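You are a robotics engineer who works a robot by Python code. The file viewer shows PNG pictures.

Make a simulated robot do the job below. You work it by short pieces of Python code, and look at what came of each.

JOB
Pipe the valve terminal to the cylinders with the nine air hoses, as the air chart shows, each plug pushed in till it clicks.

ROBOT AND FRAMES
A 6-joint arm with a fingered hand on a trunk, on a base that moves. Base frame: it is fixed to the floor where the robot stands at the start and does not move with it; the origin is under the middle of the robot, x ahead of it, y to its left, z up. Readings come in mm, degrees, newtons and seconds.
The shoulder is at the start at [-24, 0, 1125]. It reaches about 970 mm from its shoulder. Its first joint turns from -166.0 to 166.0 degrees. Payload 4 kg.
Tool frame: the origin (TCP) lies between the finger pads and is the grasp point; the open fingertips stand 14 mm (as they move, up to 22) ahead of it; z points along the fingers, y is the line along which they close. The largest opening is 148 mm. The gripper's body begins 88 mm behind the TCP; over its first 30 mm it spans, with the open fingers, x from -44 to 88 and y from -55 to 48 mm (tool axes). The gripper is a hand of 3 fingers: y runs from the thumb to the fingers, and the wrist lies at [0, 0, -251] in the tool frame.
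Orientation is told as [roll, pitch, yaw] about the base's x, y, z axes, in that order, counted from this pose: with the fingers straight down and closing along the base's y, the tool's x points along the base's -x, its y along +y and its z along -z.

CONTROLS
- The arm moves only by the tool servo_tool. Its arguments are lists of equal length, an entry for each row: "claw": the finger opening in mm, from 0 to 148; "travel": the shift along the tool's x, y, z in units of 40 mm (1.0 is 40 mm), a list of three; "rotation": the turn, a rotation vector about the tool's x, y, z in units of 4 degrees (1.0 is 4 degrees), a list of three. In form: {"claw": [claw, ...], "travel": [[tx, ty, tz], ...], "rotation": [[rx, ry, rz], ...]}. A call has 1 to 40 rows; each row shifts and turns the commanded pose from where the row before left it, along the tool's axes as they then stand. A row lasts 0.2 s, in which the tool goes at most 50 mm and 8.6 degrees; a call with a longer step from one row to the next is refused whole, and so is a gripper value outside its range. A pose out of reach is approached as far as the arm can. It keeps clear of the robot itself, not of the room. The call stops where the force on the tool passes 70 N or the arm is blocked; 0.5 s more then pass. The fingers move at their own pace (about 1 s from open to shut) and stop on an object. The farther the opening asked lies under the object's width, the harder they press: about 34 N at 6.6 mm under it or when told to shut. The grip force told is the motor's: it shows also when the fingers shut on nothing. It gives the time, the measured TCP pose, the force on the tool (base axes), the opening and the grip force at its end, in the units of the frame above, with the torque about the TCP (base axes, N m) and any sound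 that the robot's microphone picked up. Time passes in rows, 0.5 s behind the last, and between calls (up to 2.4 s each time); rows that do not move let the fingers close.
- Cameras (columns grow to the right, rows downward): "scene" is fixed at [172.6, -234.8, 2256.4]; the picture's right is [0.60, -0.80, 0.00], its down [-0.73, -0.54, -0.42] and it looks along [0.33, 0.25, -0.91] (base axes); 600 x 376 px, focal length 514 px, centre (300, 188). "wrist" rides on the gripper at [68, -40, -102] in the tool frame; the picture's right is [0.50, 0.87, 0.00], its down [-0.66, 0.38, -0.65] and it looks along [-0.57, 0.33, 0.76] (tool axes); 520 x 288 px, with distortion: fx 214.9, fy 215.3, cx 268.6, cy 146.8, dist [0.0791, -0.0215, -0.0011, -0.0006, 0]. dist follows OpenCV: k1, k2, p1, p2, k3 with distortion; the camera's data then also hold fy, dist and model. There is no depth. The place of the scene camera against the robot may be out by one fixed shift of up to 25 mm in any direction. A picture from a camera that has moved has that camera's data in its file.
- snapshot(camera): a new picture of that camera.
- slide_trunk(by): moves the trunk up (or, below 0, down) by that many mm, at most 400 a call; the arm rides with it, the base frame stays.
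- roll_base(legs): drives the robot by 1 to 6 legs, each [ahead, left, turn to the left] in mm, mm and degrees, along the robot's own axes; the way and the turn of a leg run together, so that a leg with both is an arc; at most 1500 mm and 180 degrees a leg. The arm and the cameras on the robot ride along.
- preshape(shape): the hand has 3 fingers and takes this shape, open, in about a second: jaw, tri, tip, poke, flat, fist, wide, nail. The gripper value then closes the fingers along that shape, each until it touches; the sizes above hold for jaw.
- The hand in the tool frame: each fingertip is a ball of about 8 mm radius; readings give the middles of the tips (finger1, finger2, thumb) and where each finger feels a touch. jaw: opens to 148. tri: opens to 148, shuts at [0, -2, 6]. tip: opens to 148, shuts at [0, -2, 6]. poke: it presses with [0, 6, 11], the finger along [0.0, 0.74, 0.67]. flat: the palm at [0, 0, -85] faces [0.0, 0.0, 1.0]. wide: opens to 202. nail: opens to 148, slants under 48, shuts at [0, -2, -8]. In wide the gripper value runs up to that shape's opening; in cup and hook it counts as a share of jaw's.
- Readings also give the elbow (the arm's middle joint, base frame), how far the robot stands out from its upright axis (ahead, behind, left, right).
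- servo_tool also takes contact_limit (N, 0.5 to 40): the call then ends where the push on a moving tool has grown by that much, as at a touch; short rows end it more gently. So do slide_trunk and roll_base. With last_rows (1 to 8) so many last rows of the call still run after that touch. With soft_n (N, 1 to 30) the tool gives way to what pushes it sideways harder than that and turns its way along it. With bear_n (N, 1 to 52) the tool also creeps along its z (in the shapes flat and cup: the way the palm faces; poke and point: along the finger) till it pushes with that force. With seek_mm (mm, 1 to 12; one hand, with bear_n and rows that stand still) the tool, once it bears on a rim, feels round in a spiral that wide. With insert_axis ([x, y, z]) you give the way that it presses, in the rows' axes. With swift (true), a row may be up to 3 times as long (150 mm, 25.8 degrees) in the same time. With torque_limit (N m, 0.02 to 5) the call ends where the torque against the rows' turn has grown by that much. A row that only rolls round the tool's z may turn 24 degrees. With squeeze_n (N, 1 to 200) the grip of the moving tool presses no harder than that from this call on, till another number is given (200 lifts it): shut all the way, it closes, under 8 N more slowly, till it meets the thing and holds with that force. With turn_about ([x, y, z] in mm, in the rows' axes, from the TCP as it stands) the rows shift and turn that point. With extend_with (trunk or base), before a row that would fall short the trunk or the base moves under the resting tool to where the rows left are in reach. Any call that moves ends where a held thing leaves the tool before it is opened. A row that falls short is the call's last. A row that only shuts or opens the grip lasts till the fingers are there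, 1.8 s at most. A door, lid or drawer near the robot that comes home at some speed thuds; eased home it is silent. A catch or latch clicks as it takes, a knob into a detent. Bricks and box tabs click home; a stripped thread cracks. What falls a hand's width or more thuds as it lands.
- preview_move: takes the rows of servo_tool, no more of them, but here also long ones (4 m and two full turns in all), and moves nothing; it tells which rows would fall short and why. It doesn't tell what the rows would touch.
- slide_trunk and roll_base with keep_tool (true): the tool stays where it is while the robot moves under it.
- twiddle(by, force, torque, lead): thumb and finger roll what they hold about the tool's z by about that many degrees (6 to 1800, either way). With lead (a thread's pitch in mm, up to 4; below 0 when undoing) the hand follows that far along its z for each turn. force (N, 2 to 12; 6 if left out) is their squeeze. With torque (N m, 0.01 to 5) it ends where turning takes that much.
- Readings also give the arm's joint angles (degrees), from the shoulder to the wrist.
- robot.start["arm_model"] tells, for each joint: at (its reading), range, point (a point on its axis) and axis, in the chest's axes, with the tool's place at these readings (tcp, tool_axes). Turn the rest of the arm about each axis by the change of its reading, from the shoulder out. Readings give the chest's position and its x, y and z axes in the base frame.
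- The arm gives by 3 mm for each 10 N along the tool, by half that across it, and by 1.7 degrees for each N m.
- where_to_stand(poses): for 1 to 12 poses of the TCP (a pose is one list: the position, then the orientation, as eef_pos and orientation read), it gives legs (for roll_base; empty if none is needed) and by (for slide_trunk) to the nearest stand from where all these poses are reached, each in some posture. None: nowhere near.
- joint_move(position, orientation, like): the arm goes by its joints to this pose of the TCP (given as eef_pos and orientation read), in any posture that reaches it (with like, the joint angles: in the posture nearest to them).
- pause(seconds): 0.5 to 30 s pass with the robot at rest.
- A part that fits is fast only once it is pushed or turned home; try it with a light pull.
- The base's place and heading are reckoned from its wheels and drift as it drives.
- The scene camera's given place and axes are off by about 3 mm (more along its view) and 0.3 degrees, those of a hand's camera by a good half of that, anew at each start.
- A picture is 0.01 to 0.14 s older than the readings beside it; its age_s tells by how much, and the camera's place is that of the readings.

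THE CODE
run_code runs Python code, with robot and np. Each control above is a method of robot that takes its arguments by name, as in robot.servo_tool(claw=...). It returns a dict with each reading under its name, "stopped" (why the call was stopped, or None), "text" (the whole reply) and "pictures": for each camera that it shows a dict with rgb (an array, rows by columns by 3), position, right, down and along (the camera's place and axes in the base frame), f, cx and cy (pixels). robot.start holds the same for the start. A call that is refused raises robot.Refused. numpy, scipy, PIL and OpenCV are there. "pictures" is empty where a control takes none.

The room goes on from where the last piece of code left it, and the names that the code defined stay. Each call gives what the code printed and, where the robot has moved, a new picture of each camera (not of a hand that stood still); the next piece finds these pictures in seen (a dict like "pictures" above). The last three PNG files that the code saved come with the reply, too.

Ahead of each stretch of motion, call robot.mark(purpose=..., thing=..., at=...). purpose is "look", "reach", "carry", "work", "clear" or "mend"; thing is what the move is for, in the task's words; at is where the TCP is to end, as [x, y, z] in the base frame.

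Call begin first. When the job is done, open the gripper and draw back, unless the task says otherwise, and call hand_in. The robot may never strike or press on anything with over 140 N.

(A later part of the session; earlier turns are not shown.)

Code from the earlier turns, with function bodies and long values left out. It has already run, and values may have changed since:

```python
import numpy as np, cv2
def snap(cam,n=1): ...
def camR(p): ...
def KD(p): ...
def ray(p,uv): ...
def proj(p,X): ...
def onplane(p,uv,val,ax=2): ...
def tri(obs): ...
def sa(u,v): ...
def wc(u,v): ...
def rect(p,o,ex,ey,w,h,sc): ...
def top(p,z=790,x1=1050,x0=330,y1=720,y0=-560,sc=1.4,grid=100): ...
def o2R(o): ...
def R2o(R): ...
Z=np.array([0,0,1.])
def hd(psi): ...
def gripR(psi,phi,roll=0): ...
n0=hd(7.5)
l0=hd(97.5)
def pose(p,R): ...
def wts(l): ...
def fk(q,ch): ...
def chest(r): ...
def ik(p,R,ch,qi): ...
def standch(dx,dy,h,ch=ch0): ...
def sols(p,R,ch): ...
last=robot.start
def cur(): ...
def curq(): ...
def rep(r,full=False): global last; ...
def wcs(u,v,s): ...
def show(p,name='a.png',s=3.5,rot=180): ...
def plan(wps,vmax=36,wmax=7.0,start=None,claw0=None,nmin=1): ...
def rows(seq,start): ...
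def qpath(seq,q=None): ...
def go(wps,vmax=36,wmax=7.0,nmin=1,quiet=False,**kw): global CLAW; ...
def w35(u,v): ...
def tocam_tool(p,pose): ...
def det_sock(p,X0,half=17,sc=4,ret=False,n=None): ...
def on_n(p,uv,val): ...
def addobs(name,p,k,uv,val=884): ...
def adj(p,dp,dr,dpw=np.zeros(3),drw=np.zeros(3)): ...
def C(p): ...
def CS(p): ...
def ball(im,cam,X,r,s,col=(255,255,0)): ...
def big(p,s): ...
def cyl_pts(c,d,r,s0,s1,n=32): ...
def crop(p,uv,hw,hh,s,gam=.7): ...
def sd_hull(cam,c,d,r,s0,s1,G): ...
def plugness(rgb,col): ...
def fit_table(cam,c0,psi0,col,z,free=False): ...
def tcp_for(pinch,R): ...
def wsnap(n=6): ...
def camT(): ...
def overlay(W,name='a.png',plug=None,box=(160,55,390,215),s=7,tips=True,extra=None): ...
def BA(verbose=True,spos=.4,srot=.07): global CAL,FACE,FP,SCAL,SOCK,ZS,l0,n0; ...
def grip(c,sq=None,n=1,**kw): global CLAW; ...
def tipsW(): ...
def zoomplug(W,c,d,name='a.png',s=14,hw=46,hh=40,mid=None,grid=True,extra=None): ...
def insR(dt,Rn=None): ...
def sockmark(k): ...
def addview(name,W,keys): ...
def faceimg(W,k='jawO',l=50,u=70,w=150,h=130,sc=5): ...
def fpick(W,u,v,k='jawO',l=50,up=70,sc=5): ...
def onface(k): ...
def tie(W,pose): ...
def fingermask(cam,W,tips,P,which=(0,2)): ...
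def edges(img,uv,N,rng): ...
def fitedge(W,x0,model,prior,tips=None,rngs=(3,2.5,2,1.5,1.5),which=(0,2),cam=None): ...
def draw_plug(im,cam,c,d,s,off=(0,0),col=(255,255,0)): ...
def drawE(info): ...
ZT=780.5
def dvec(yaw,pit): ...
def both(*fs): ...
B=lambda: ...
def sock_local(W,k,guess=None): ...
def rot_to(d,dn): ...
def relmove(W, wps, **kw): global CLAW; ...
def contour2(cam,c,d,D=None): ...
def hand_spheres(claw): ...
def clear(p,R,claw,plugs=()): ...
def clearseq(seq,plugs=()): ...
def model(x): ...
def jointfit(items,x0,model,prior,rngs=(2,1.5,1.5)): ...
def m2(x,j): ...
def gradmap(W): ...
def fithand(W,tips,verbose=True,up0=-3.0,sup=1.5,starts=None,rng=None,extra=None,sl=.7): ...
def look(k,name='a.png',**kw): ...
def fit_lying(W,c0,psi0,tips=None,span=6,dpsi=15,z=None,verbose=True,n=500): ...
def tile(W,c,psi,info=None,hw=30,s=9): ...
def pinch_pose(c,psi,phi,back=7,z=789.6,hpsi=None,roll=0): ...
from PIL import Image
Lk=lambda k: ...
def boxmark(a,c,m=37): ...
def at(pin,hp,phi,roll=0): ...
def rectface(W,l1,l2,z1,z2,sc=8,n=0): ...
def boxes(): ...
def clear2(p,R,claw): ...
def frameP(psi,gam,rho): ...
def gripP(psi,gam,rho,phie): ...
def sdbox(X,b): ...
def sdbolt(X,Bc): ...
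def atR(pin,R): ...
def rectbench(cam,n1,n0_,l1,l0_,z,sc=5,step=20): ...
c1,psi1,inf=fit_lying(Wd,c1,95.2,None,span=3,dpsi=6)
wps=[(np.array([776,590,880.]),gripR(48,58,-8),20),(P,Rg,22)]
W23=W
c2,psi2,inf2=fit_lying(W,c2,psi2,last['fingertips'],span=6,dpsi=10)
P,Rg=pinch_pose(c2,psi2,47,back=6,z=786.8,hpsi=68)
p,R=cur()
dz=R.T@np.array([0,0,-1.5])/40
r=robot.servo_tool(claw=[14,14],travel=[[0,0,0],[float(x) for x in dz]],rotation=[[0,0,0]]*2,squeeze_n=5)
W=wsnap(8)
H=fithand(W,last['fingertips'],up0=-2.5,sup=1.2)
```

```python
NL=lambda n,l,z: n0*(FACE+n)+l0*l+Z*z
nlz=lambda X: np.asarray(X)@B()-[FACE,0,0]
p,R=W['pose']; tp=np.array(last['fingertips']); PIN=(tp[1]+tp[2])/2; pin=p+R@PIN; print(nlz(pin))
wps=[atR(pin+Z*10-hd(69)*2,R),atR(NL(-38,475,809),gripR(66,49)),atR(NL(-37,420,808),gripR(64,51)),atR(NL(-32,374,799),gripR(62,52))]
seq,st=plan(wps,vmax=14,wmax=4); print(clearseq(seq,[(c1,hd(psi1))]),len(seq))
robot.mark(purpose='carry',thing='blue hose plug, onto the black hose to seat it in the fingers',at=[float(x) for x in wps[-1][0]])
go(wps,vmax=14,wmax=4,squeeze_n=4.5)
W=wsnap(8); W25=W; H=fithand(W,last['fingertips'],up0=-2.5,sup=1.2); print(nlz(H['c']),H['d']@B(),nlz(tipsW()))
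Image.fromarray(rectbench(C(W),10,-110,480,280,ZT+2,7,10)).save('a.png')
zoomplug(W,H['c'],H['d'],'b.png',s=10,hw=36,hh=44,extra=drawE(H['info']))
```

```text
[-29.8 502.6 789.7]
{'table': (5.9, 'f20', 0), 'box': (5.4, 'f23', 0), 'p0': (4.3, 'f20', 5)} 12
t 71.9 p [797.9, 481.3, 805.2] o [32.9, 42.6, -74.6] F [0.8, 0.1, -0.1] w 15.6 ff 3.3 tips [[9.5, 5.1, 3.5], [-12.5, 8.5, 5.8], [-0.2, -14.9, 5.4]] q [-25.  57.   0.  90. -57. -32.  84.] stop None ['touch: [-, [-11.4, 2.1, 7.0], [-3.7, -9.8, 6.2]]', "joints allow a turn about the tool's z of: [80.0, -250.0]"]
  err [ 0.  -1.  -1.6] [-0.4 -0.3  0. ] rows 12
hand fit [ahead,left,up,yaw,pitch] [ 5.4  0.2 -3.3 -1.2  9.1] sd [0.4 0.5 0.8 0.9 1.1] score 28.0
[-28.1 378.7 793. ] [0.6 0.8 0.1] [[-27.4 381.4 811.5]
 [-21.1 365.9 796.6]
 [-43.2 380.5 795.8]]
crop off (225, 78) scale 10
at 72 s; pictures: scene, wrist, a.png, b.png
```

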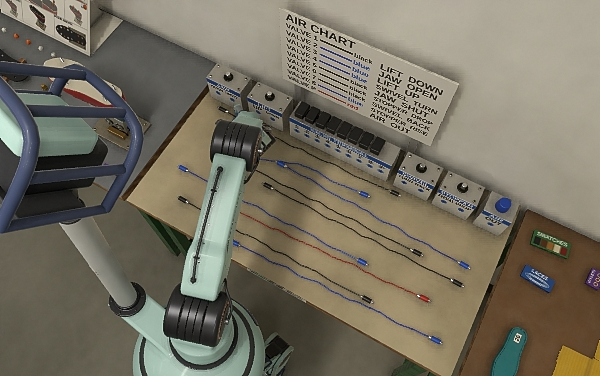

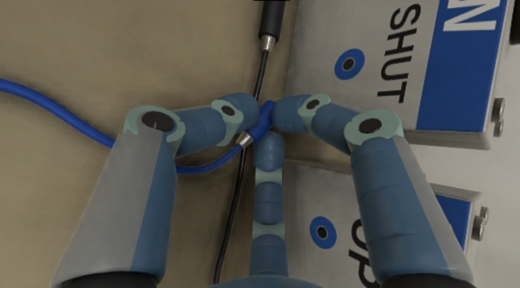

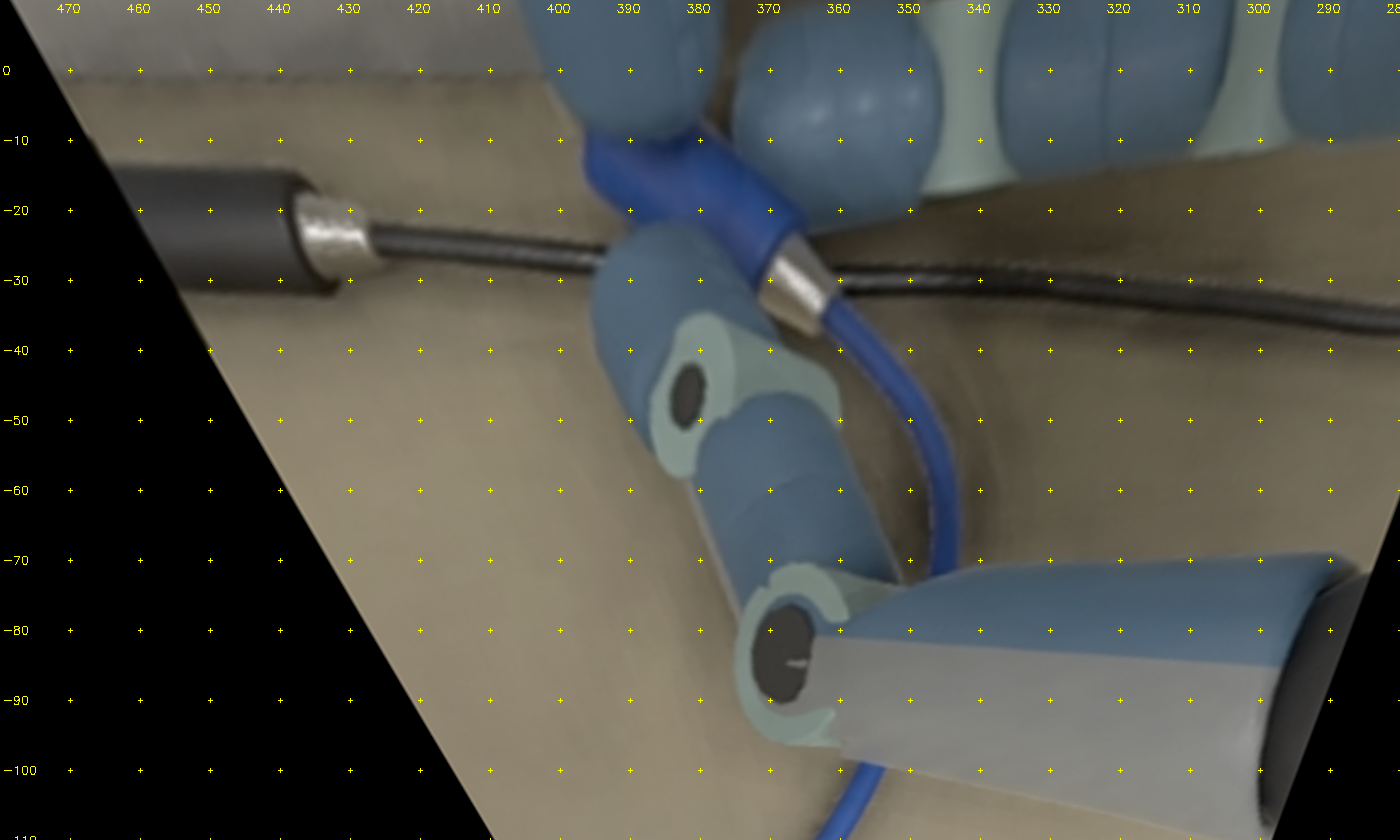

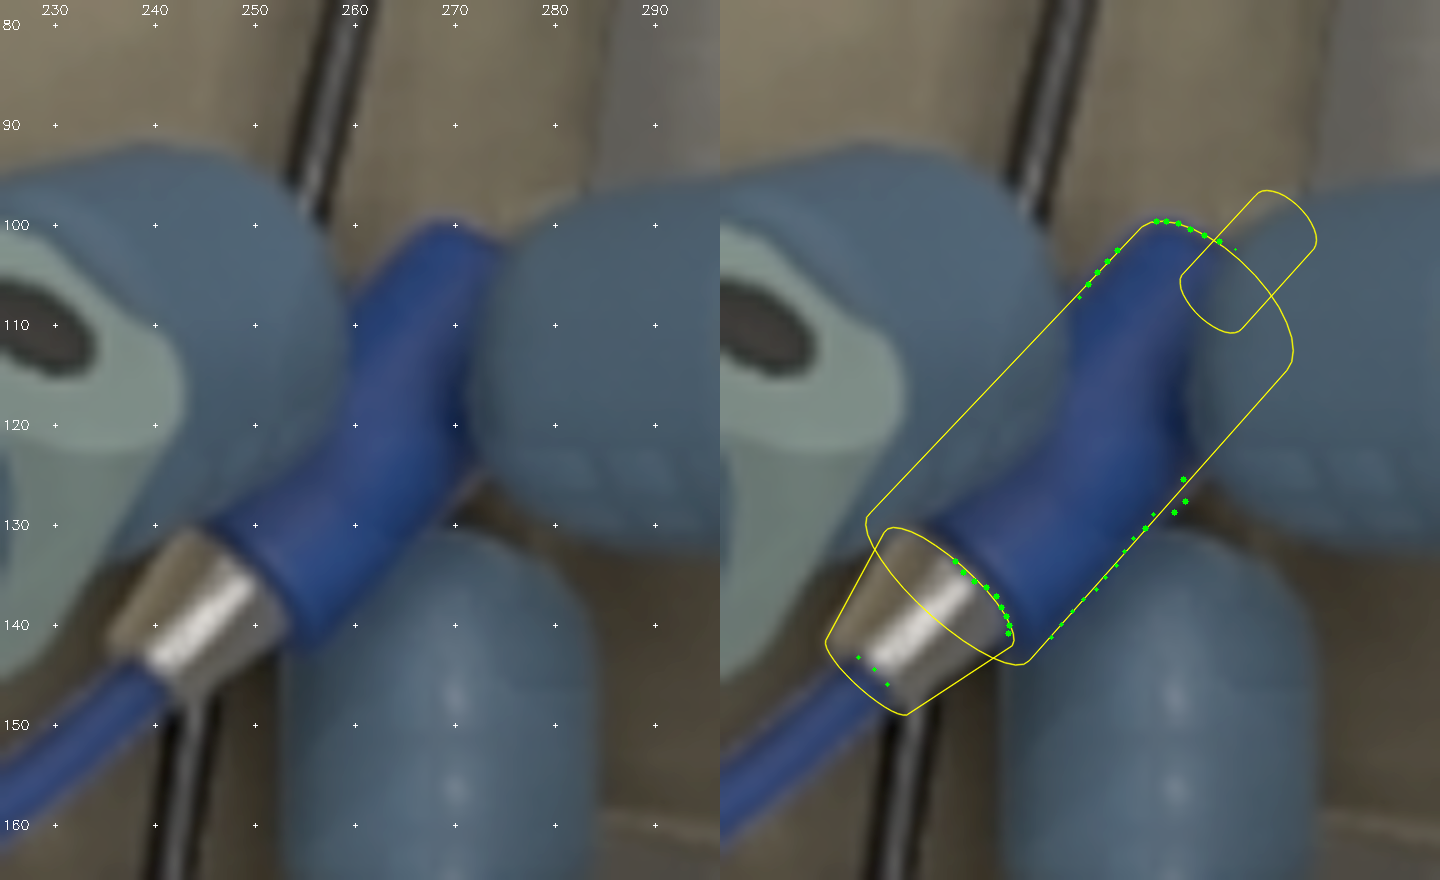

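```python
p,R=W['pose']; tp=np.array(last['fingertips']); PIN=(tp[1]+tp[2])/2; pin=p+R@PIN
wps=[atR(pin+n0*2.9-Z*1,gripR(62,53)),atR(pin+n0*2.9-Z*11,gripR(62,61))]
print(clear(*wps[-1],13))
robot.mark(purpose='work',thing='blue hose plug: seat it between the three fingertips',at=[float(x) for x in wps[-1][0]])
relmove(W,wps,vmax=3,wmax=3)
W=wsnap(8); W26=W; H=fithand(W,last['fingertips'],up0=0,sup=2); print(nlz(H['c']),H['d']@B(),nlz(tipsW()))
Image.fromarray(rectbench(C(W),10,-110,480,280,ZT+2,7,10)).save('a.png')
zoomplug(W,H['c'],H['d'],'b.png',s=10,hw=36,hh=44,extra=drawE(H['info']))
```

```text
{'table': (np.float64(-4.7), 'th0'), 'box': (np.float64(10.3), 'f21')}
t 73.8 p [801.3, 481.7, 797.7] o [42.3, 49.5, -67.8] F [-0.7, 2.0, 6.6] w 16.0 ff 4.5 tips [[9.0, 4.8, 3.5], [-10.2, 9.3, 5.7], [-0.6, -14.1, 5.4]] q [-23.  62.   0.  90. -50. -44.  76.] stop None ['touch: [[4.3, 2.8, 6.7], [-8.0, 3.8, 4.6], [-2.6, -11.2, 8.0]]', "joints allow a turn about the tool's z of: [90.0, -250.0]"]
hand fit [ahead,left,up,yaw,pitch] [ 7.2 -0.   0.2 -1.4 -1.3] sd [0.6 0.6 0.8 0.7 0.8] score 26.6
[-23.2 379.8 790.7] [0.6 0.8 0.1] [[-24.8 380.1 805. ]
 [-16.7 368.2 791.3]
 [-38.2 381.2 788.5]]
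crop off (231, 76) scale 10
at 74 s; pictures: scene, wrist, a.png, b.png
```

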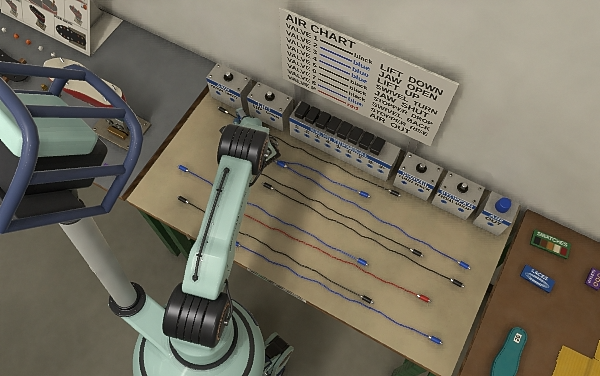

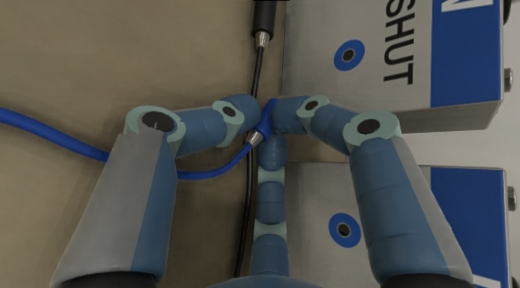

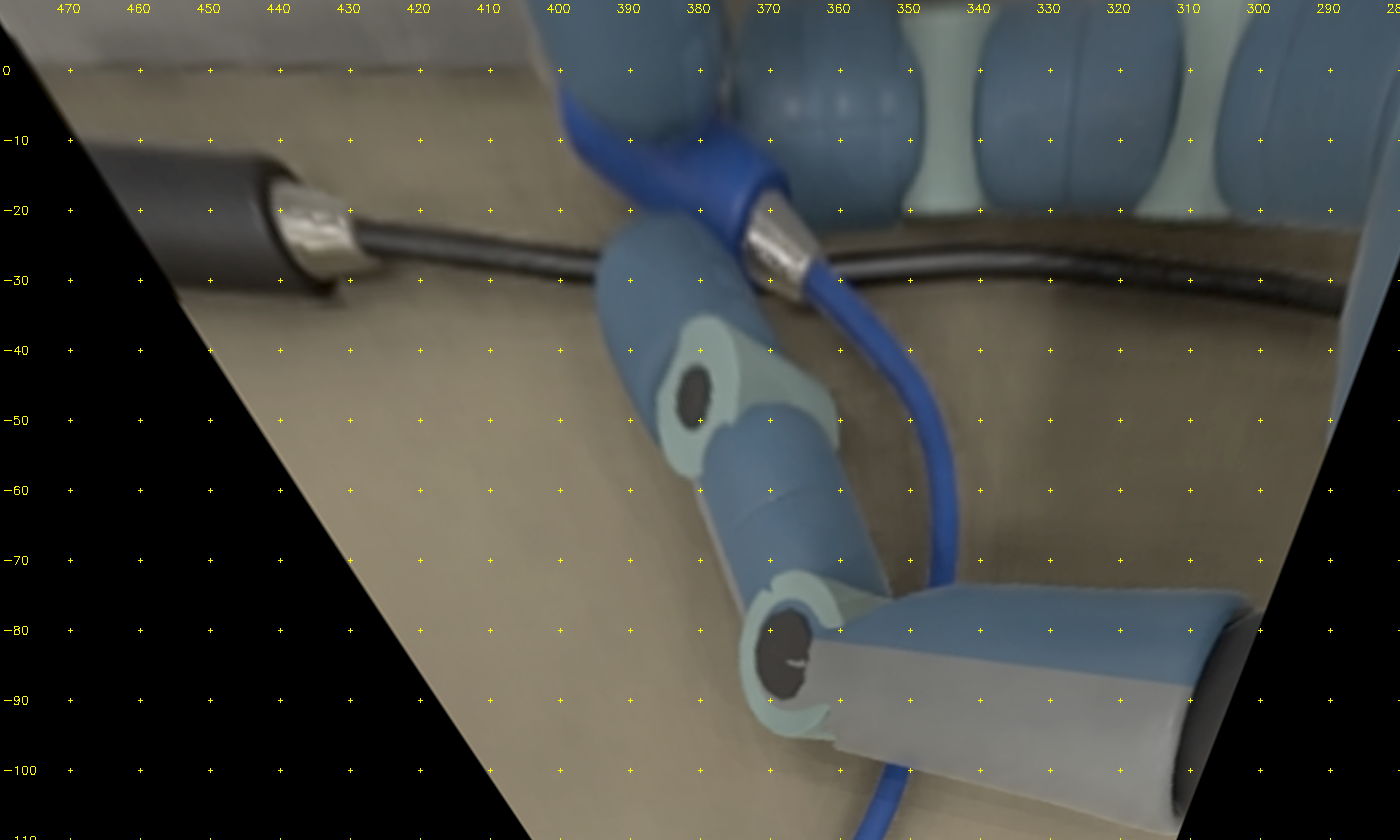

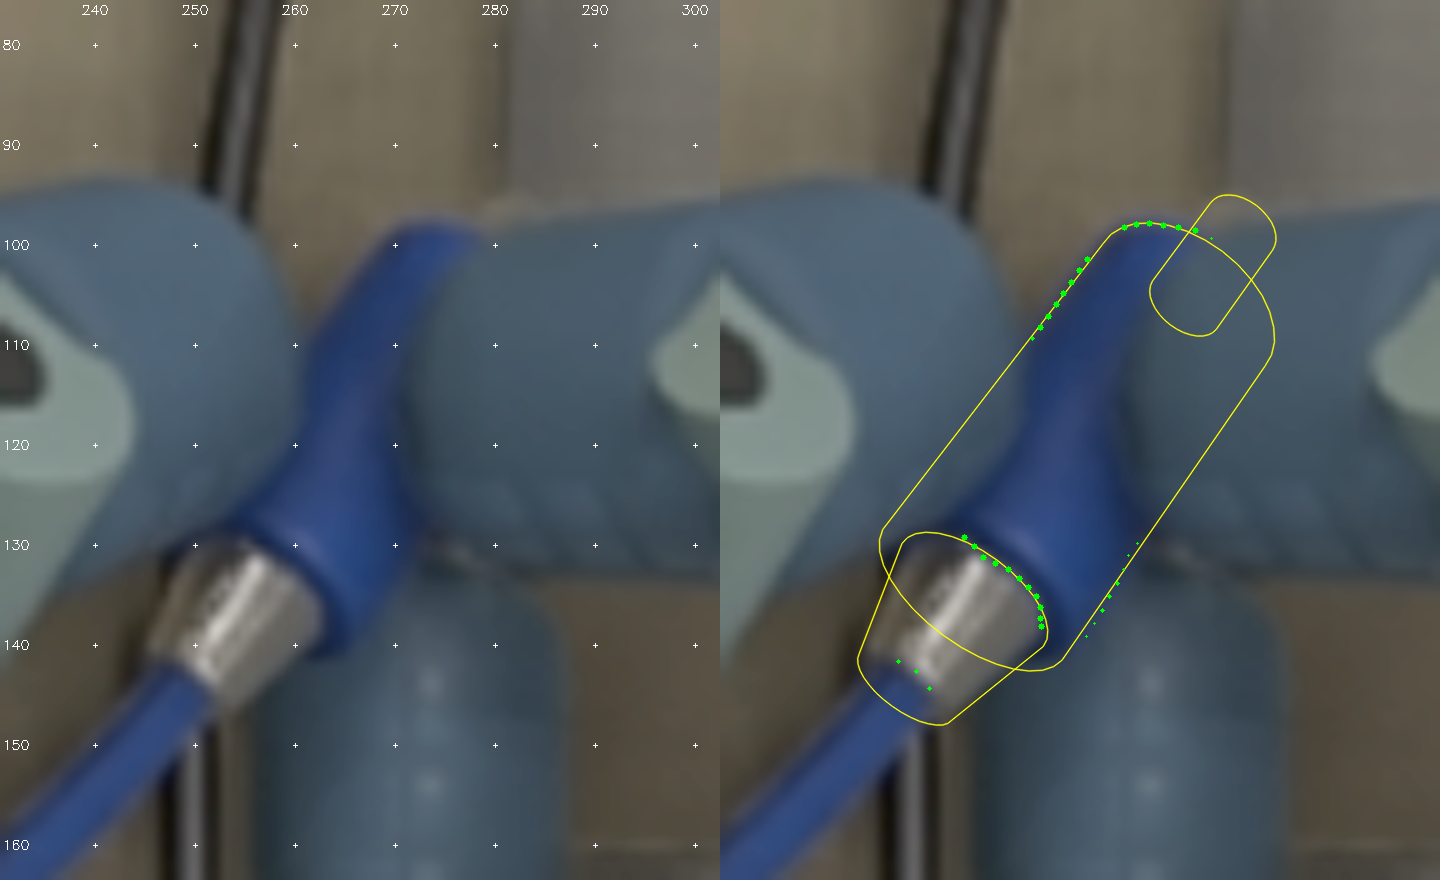

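```python
p,R=W['pose']; tp=np.array(last['fingertips']); PIN=(tp[1]+tp[2])/2; pin=p+R@PIN
wps=[atR(pin-Z*2.6,gripR(62,62,9))]
print(clear(*wps[-1],13))
relmove(W,wps,vmax=3,wmax=4)
W=wsnap(8); W27=W; H=fithand(W,last['fingertips'],up0=1,sup=2); print(nlz(H['c']),H['d']@B(),nlz(tipsW()))
zoomplug(W,H['c'],H['d'],'b.png',s=10,hw=36,hh=44,extra=drawE(H['info']))
```

```text
{'table': (np.float64(-5.5), 'f21'), 'box': (np.float64(9.9), 'f21')}
t 75.1 p [803.5, 477.9, 797.2] o [33.3, 56.0, -75.3] F [0.7, -3.4, 10.9] w 15.1 ff 4.2 tips [[9.1, 6.2, 3.7], [-5.9, 10.6, 4.6], [-0.6, -14.1, 5.4]] q [-21.  63.   0.  87. -58. -46.  90.] stop None ['touch: [[3.9, 2.6, 7.1], [-29.0, 16.1, -5.8], [-0.9, -8.2, 4.8]]', "joints allow a turn about the tool's z of: [80.0, -260.0]"]
hand fit [ahead,left,up,yaw,pitch] [ 6.6  0.4  0.3  1.3 -8.6] sd [0.8 0.6 0.8 0.8 0.6] score 30.4
[-23.3 377.5 790.8] [ 0.6  0.8 -0. ] [[-20.9 375.1 804.9]
 [-15.5 365.9 793.4]
 [-37.4 378.  789.8]]
crop off (232, 74) scale 10
at 75 s; pictures: scene, wrist, b.png
```

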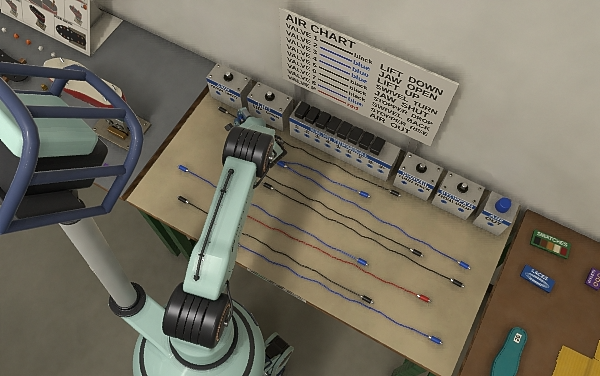

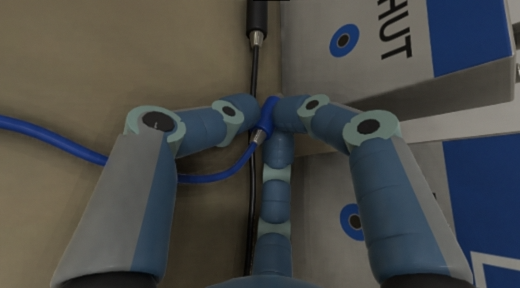

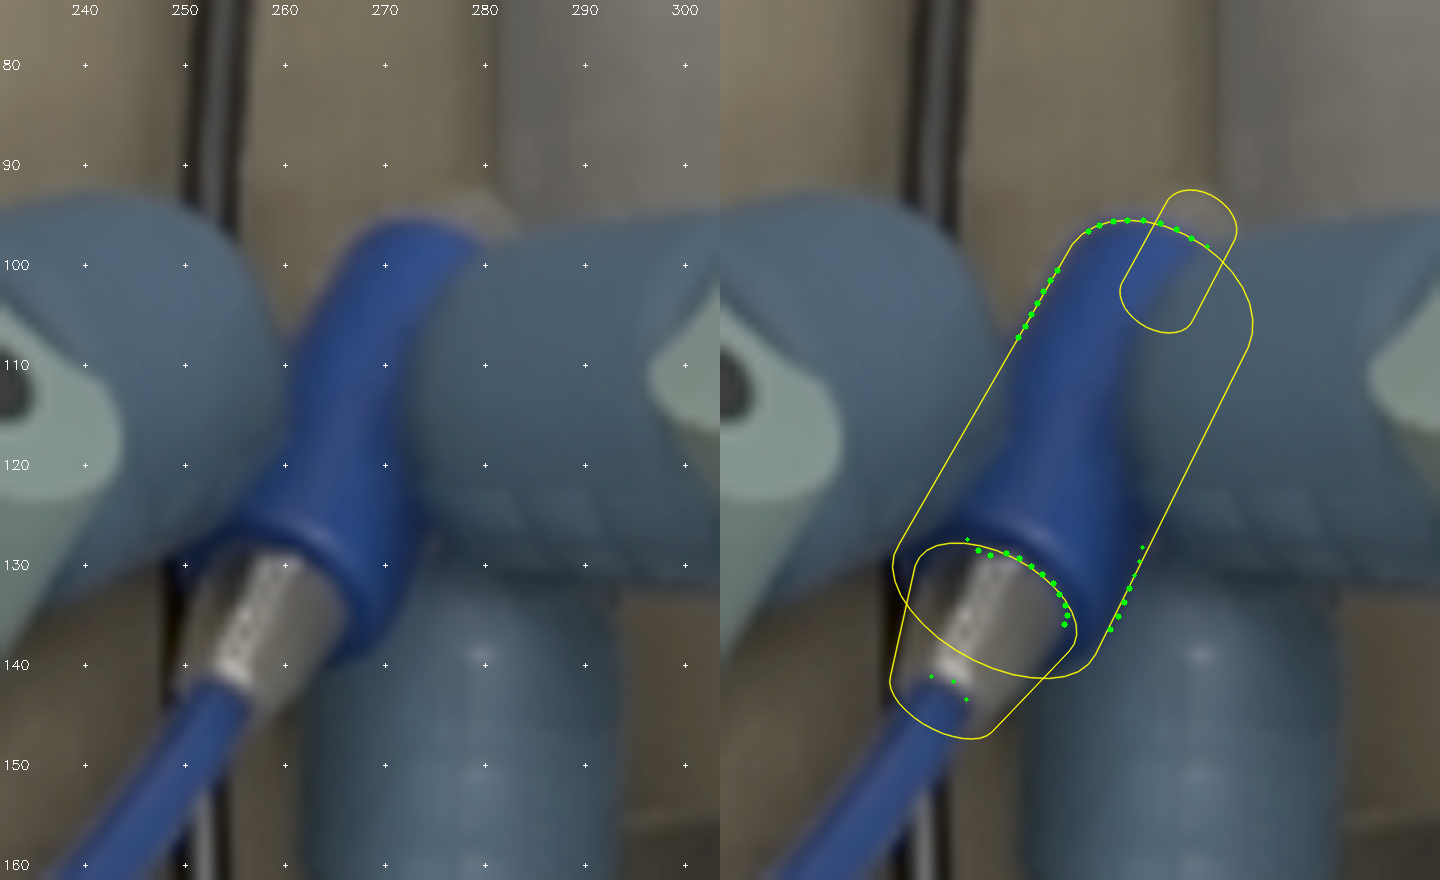

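```python
p,R=W['pose']; PIN=np.array([-6.2,-3.6,5.4]); pin=p+R@PIN; print(nlz(pin))
wps=[atR(np.r_[(pin-n0*1.0+l0*1.2)[:2],786.4],gripR(62,55,0))]
relmove(W,wps,vmax=3,wmax=4)
W=wsnap(8); W28=W; H=fithand(W,last['fingertips'],up0=1,sup=2); print(nlz(H['c']),H['d']@B(),nlz(tipsW()))
zoomplug(W,H['c'],H['d'],'b.png',s=10,hw=36,hh=44,extra=drawE(H['info']))
```

```text
[-28.  371.2 787.4]
t 76.6 p [799.8, 482.1, 795.5] o [35.0, 46.0, -73.0] F [-2.1, -2.5, 10.9] w 12.2 ff 1.4 tips [[10.7, 6.0, 5.0], [-10.4, 11.5, 5.6], [0.1, -11.0, 3.3]] q [-24.  60.   0.  89. -55. -37.  83.] stop None ['touch: [-, [-11.5, 8.4, 7.1], [-4.4, -10.7, 10.8]]', "joints allow a turn about the tool's z of: [90.0, -250.0]"]
hand fit [ahead,left,up,yaw,pitch] [ 7.6  0.2 -0.1  3.  -5.6] sd [0.7 0.6 0.8 0.8 0.7] score 24.5
[-24.1 380.1 788.6] [ 0.5  0.8 -0.1] [[-24.2 383.1 802.7]
 [-16.7 367.6 789.4]
 [-38.7 379.3 789.3]]
crop off (233, 77) scale 10
at 77 s; pictures: scene, wrist, b.png
```

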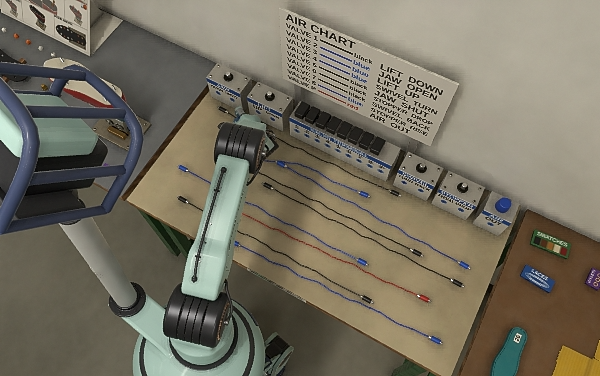

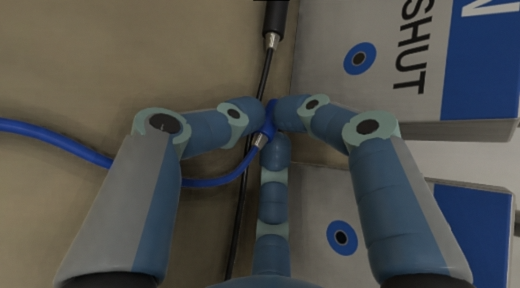

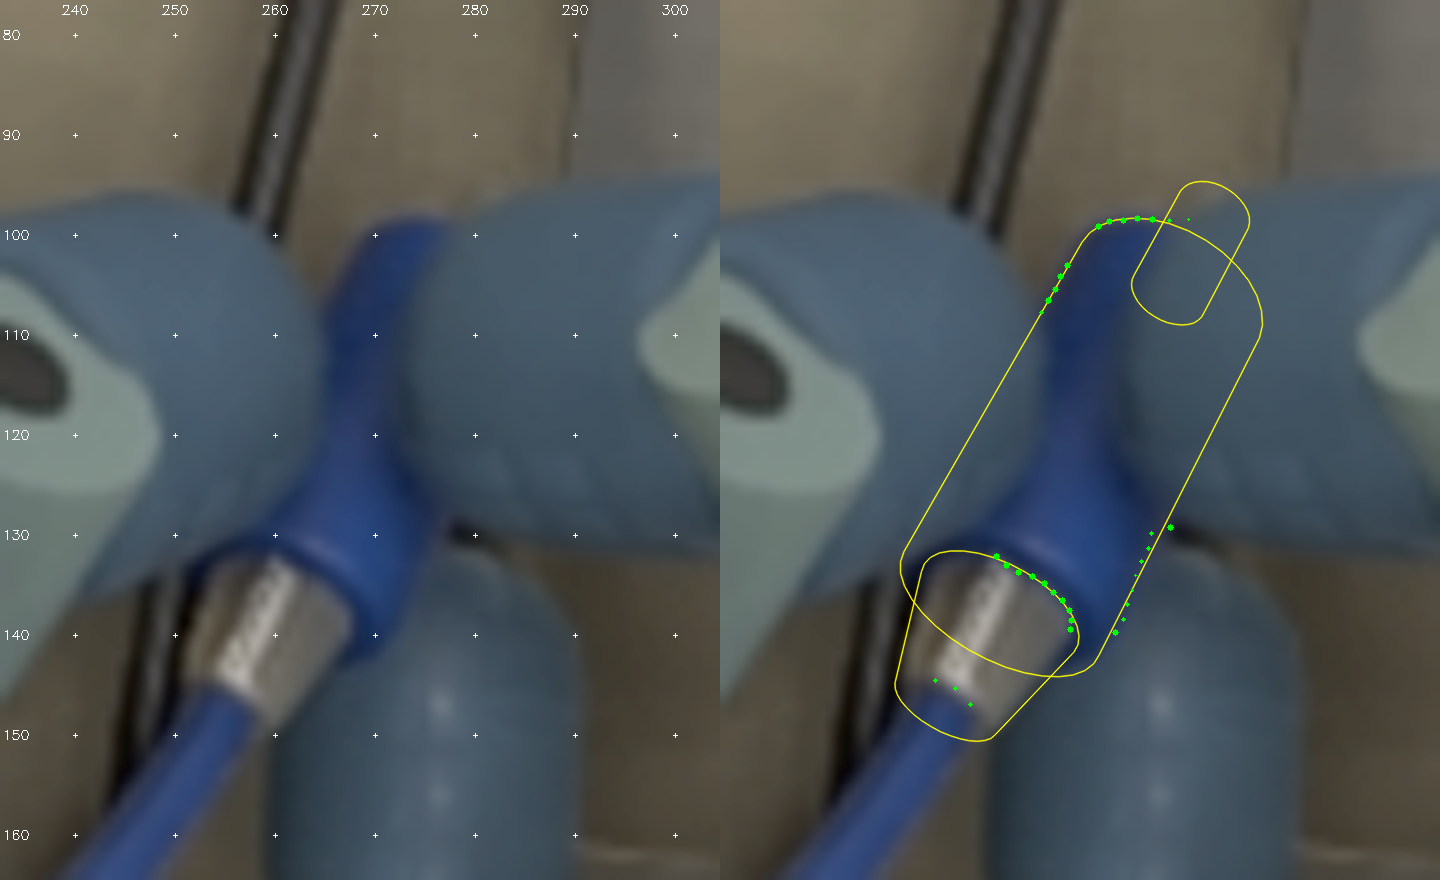

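```python
p,R=W['pose']
robot.mark(purpose='carry',thing='blue hose plug',at=[float(x) for x in p+Z*9])
relmove(W,[(p+Z*10,R)],vmax=4,wmax=4,squeeze_n=5)
W=wsnap(8); W29=W; H=fithand(W,last['fingertips'],up0=0,sup=2); print(nlz(H['c']),H['d']@B(),nlz(tipsW()))
zoomplug(W,H['c'],H['d'],'a.png',s=10,hw=36,hh=44,extra=drawE(H['info']))
```

```text
t 78.0 p [799.3, 483.9, 802.1] o [35.1, 45.6, -72.9] F [-0.4, -0.2, -0.2] w 12.4 ff 0.3 tips [[11.4, 5.4, 4.9], [-12.6, 9.5, 6.4], [0.2, -14.7, 5.9]] q [-24.  59.   0.  90. -55. -36.  82.] stop None ['touch: [-, [-8.6, 2.8, 7.5], [-3.9, -9.6, 6.1]]', "joints allow a turn about the tool's z of: [90.0, -250.0]"]
hand fit [ahead,left,up,yaw,pitch] [ 7.2  0.4  0.1 -3.5 -7.3] sd [0.8 0.6 0.9 0.7 0.7] score 28.6
[-25.  381.7 792.2] [ 0.6  0.8 -0.1] [[-25.1 385.6 809.6]
 [-18.  368.9 793.3]
 [-40.9 383.9 793. ]]
crop off (229, 76) scale 10
at 78 s; pictures: scene, wrist, a.png
```

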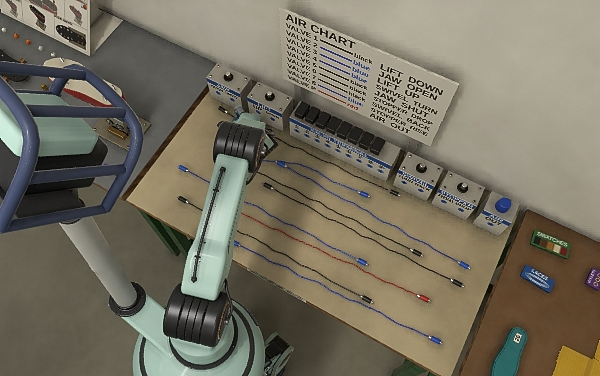

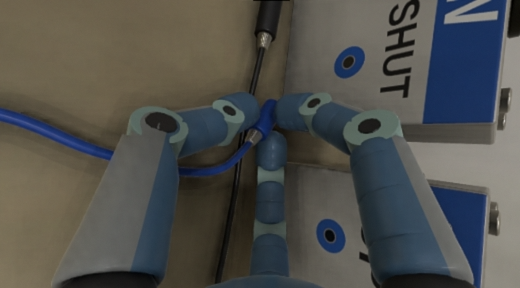

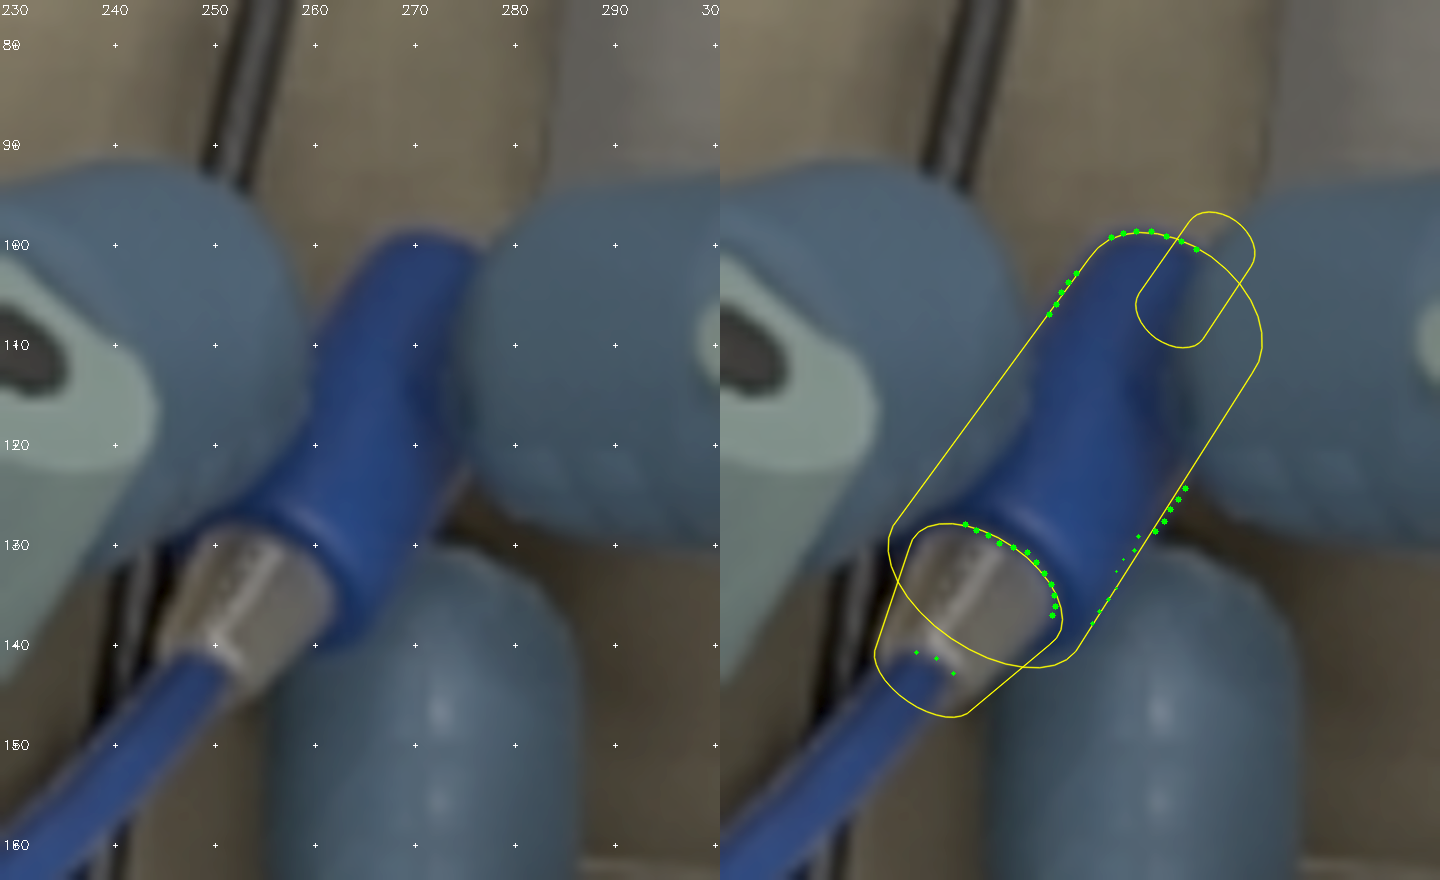

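```python
tiles=[]
def st(lbl):
    global W,H
    W=wsnap(6); H=fithand(W,last['fingertips'],up0=H['x'][2],sup=2,starts=[H['x'],H['x']+[0,0,-1.5,0,-10],H['x']+[0,0,1.5,0,-10]])
    cam=C(W); im,off=crop(cam,np.array([266,120]),30,36,8); draw_plug(im,cam,H['c'],H['d'],8,off); tiles.append(im)
    print(lbl,'ct',H['ct'],'dt',np.round(H['dt'],2).tolist())
for sq in (5,8):
    grip(0,sq); st(sq)
    if H['x'][2]<-1.5 or last['stopped']: break
Image.fromarray(np.hstack(tiles)).save('a.png')
```

```text
t 78.4 p [799.3, 483.7, 802.1] o [35.2, 45.6, -72.9] F [0.4, 0.1, -0.7] w 11.4 ff 3.0 tips [[9.2, 4.8, 5.1], [-11.1, 9.2, 5.5], [0.2, -14.7, 5.9]] q [-24.  59.   0.  90. -55. -36.  82.] stop None ['mean force: [-0.13, -0.21, 0.1]', 'touch: [-, [-7.1, 4.2, 6.5], [-2.7, -9.4, 6.6]]', "joints allow a turn about the tool's z of: [90.0, -250.0]"]
hand fit [ahead,left,up,yaw,pitch] [ 7.4  0.2 -0.6 -3.7 -7.7] sd [0.8 0.6 0.8 0.7 0.6] score 27.0
5 ct [-3.1 -1.1 12.5] dt [0.36, 0.28, 0.89]
t 78.8 p [799.3, 483.7, 802.0] o [35.1, 45.7, -72.8] F [0.0, -0.4, 0.3] w 12.2 ff 3.7 tips [[8.1, 4.7, 4.1], [-11.1, 9.2, 5.5], [0.2, -14.7, 5.9]] q [-24.  59.   0.  90. -55. -36.  82.] stop None ['mean force: [-0.02, 0.03, 0.11]', 'touch: [-, [-7.1, 4.8, 6.3], [-2.9, -9.8, 6.4]]', "joints allow a turn about the tool's z of: [90.0, -250.0]"]
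hand fit [ahead,left,up,yaw,pitch] [ 7.8  0.1 -0.5 -2.2 -6.6] sd [0.7 0.6 0.8 0.7 0.6] score 27.2
8 ct [-2.7 -0.9 12.8] dt [0.39, 0.27, 0.88]
at 79 s; pictures: scene, wrist, a.png
```

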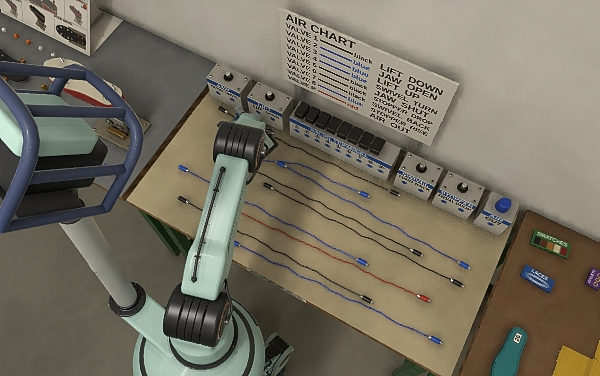

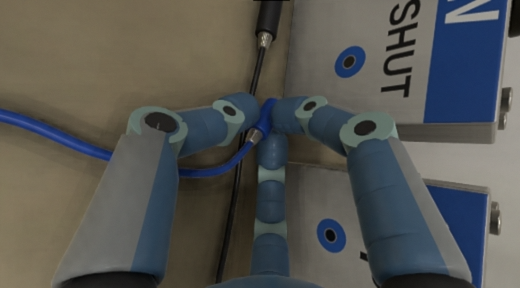

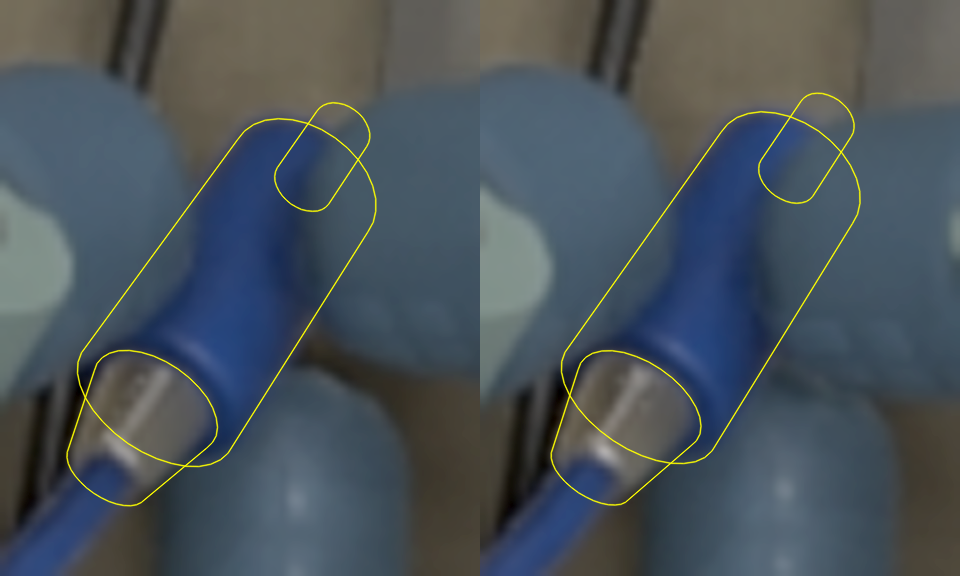

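```python
tiles=[]
for i in range(3):
    grip(0,8,n=2); st(i)
    if H['x'][2]<-1.8 or last['stopped'] or last['finger_force']>7: break
Image.fromarray(np.hstack(tiles)).save('a.png')
```

```text
t 79.3 p [799.3, 483.7, 802.0] o [35.1, 45.7, -72.8] F [0.1, 0.5, -0.7] w 12.2 ff 3.6 tips [[8.1, 4.7, 4.1], [-11.1, 9.2, 5.5], [0.1, -13.6, 5.9]] q [-24.  59.   0.  90. -55. -36.  82.] stop None ['mean force: [-0.23, 0.1, -0.32]', 'touch: [-, [-7.9, 3.7, 6.1], [-3.0, -8.7, 5.7]]', "joints allow a turn about the tool's z of: [90.0, -250.0]"]
hand fit [ahead,left,up,yaw,pitch] [ 8.1  0.  -1.1 -1.7 -6.8] sd [0.7 0.6 0.8 0.7 0.7] score 25.4
0 ct [-3.1 -0.6 13.4] dt [0.39, 0.26, 0.88]
t 79.9 p [799.3, 483.7, 802.0] o [35.1, 45.7, -72.8] F [0.9, -0.1, -0.6] w 12.1 ff 3.2 tips [[8.1, 4.7, 4.1], [-11.1, 9.2, 5.5], [0.1, -13.6, 5.9]] q [-24.  59.   0.  90. -55. -36.  82.] stop None ['mean force: [0.04, 0.25, -0.06]', 'touch: [-, [-7.9, 3.9, 5.8], [-3.2, -8.8, 5.2]]', "joints allow a turn about the tool's z of: [90.0, -250.0]"]
hand fit [ahead,left,up,yaw,pitch] [ 8.2 -0.1 -1.3 -1.7 -6.6] sd [0.7 0.6 0.8 0.7 0.7] score 25.2
1 ct [-3.2 -0.5 13.5] dt [0.4, 0.26, 0.88]
t 80.4 p [799.3, 483.7, 802.0] o [35.1, 45.7, -72.8] F [0.4, 0.0, 0.4] w 12.0 ff 3.5 tips [[8.2, 3.6, 3.4], [-11.1, 9.2, 5.5], [0.1, -13.6, 5.9]] q [-24.  59.   0.  90. -55. -36.  82.] stop None ['mean force: [0.19, 0.26, -0.02]', 'touch: [-, [-7.5, 4.5, 5.9], [-3.2, -8.4, 5.8]]', "joints allow a turn about the tool's z of: [90.0, -250.0]"]
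hand fit [ahead,left,up,yaw,pitch] [ 8.2  0.  -1.3 -1.5 -7.1] sd [0.7 0.6 0.8 0.7 0.6] score 25.2
2 ct [-3.3 -0.7 13.6] dt [0.39, 0.26, 0.88]
at 80 s; pictures: scene, wrist, a.png
```

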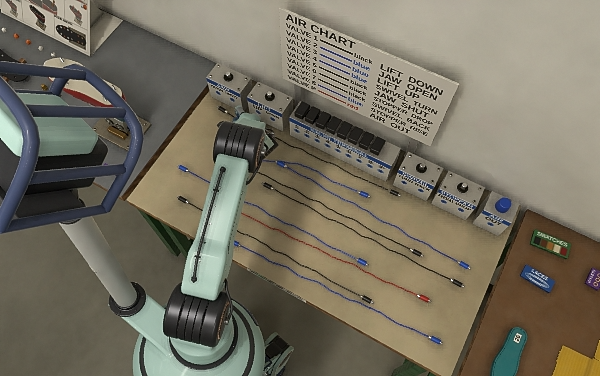

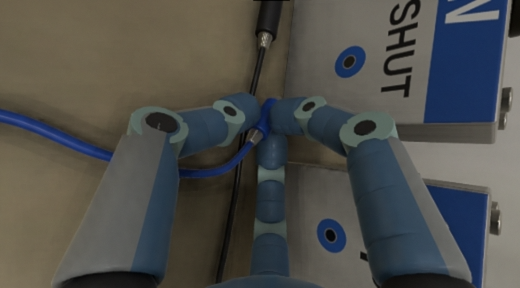

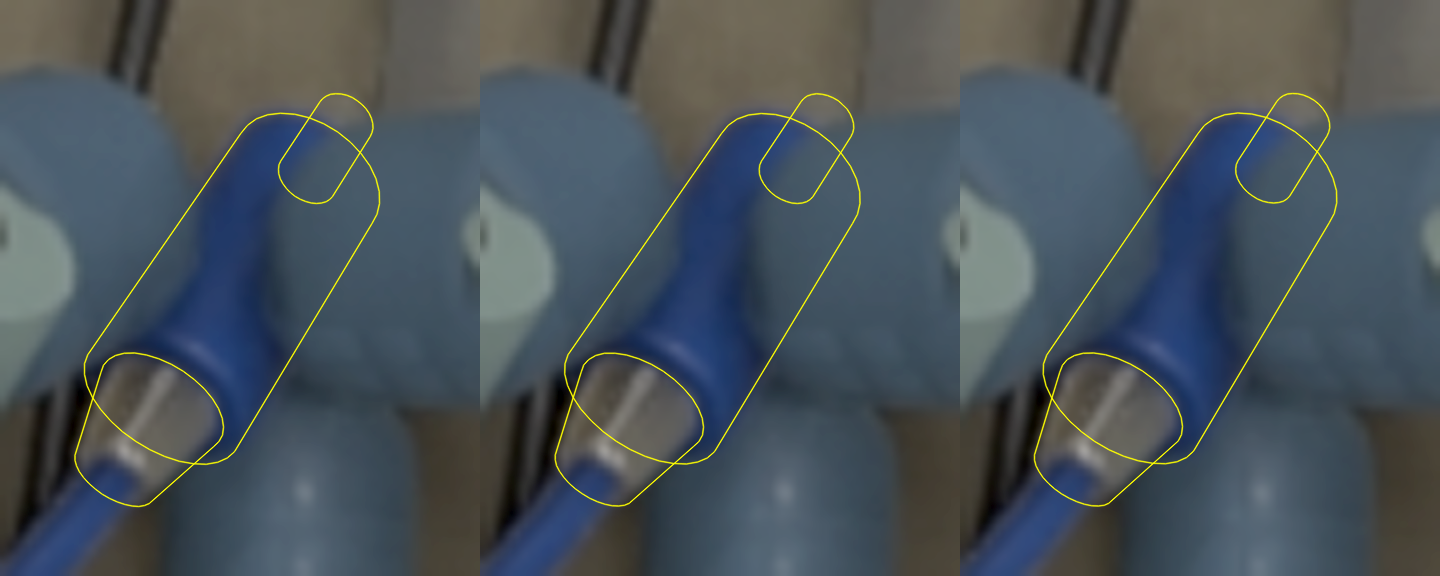

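```python
tiles=[]
grip(0,16,n=1); st(0)
if last['finger_force']<8 and not last['stopped']:
    grip(0,16,n=3); st(1)
Image.fromarray(np.hstack(tiles)).save('a.png'); print(last['text'])
```

```text
t 81.1 p [799.2, 483.7, 801.9] o [35.1, 45.7, -72.8] F [0.7, -0.1, 0.6] w 11.8 ff 10.7 tips [[6.6, 3.4, 3.0], [-11.0, 7.8, 6.0], [0.1, -13.6, 5.9]] q [-24.  59.   0.  90. -55. -36.  82.] stop None ['mean force: [-0.24, 0.14, -0.14]', 'touch: [[1.4, 1.3, 6.9], [-8.6, 4.3, 5.4], [-3.5, -9.6, 5.5]]', "joints allow a turn about the tool's z of: [90.0, -250.0]"]
hand fit [ahead,left,up,yaw,pitch] [ 7.3 -0.3 -0.3 -2.1 -6.4] sd [0.8 0.6 0.9 0.8 0.7] score 23.6
0 ct [-2.9 -0.8 12.5] dt [0.4, 0.27, 0.88]
time_s: 81.1
eef_pos: [799.2, 483.7, 801.9]
orientation: [35.1, 45.7, -72.8]
contact_force: [0.7, -0.1, 0.6]
mean force: [-0.24, 0.14, -0.14]
wrist_torque: [0.0, 0.0, -0.02]
gripper_width: 11.8
finger_force: 10.7
shape: jaw
fingertips: [[6.6, 3.4, 3.0], [-11.0, 7.8, 6.0], [0.1, -13.6, 5.9]]
touch: [[1.4, 1.3, 6.9], [-8.6, 4.3, 5.4], [-3.5, -9.6, 5.5]]
joint angles: [-24.2, 58.9, 0.0, 89.8, -55.0, -36.0, 82.5]
elbow: [552.0, 217.8, 1243.3]
joints allow a turn about the tool's z of: [90.0, -250.0]
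trunk travel left (down, up): [-275.0, 42.0]
robot x, y, heading: [246.6, 79.3, -0.3]
stands out: [585.0, 278.0, 429.0, 260.0]
chest position: [189.8, 77.9, 1128.3]
chest axes: [[0.9912, -0.0041, -0.1322], [0.0041, 1.0, 0.0], [0.1322, -0.0005, 0.9912]]
at 81 s; pictures: scene, wrist, a.png
```

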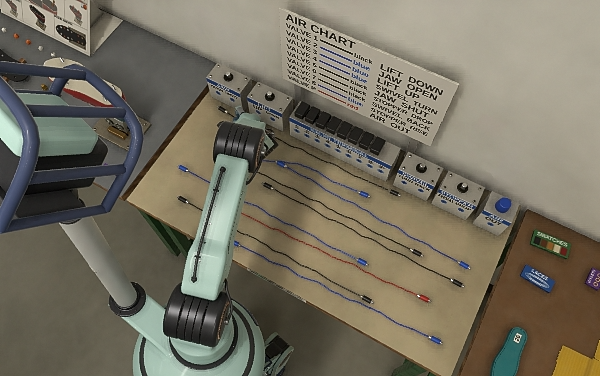

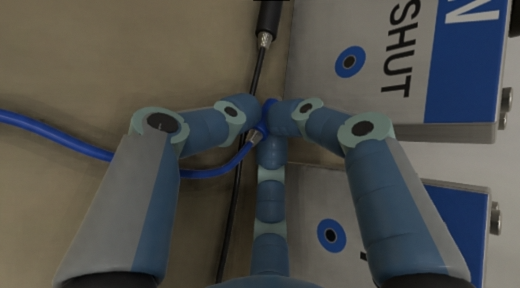

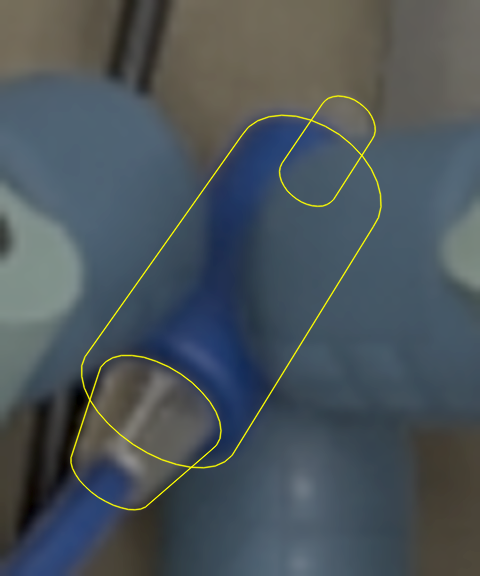

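```python
grip(0,16,n=5); st(1)
Image.fromarray(np.hstack(tiles)).save('a.png')
```

```text
t 82.4 p [799.2, 483.7, 801.9] o [35.1, 45.7, -72.8] F [-0.8, -0.5, -0.2] w 11.8 ff 11.2 tips [[5.7, 2.7, 1.3], [-9.6, 7.9, 6.3], [0.1, -13.6, 5.9]] q [-24.  59.   0.  90. -55. -36.  82.] stop None ['mean force: [0.0, 0.21, -0.29]', 'touch: [[1.0, 0.0, 6.9], [-8.3, 4.4, 5.4], [-2.9, -8.6, 5.3]]', "joints allow a turn about the tool's z of: [90.0, -250.0]"]
hand fit [ahead,left,up,yaw,pitch] [ 6.  -0.1 -0.4 -1.7 -8.6] sd [0.8 0.6 0.8 0.7 0.6] score 23.1
1 ct [-2.9 -1.4 11.7] dt [0.37, 0.25, 0.89]
at 82 s; pictures: scene, wrist, a.png
```

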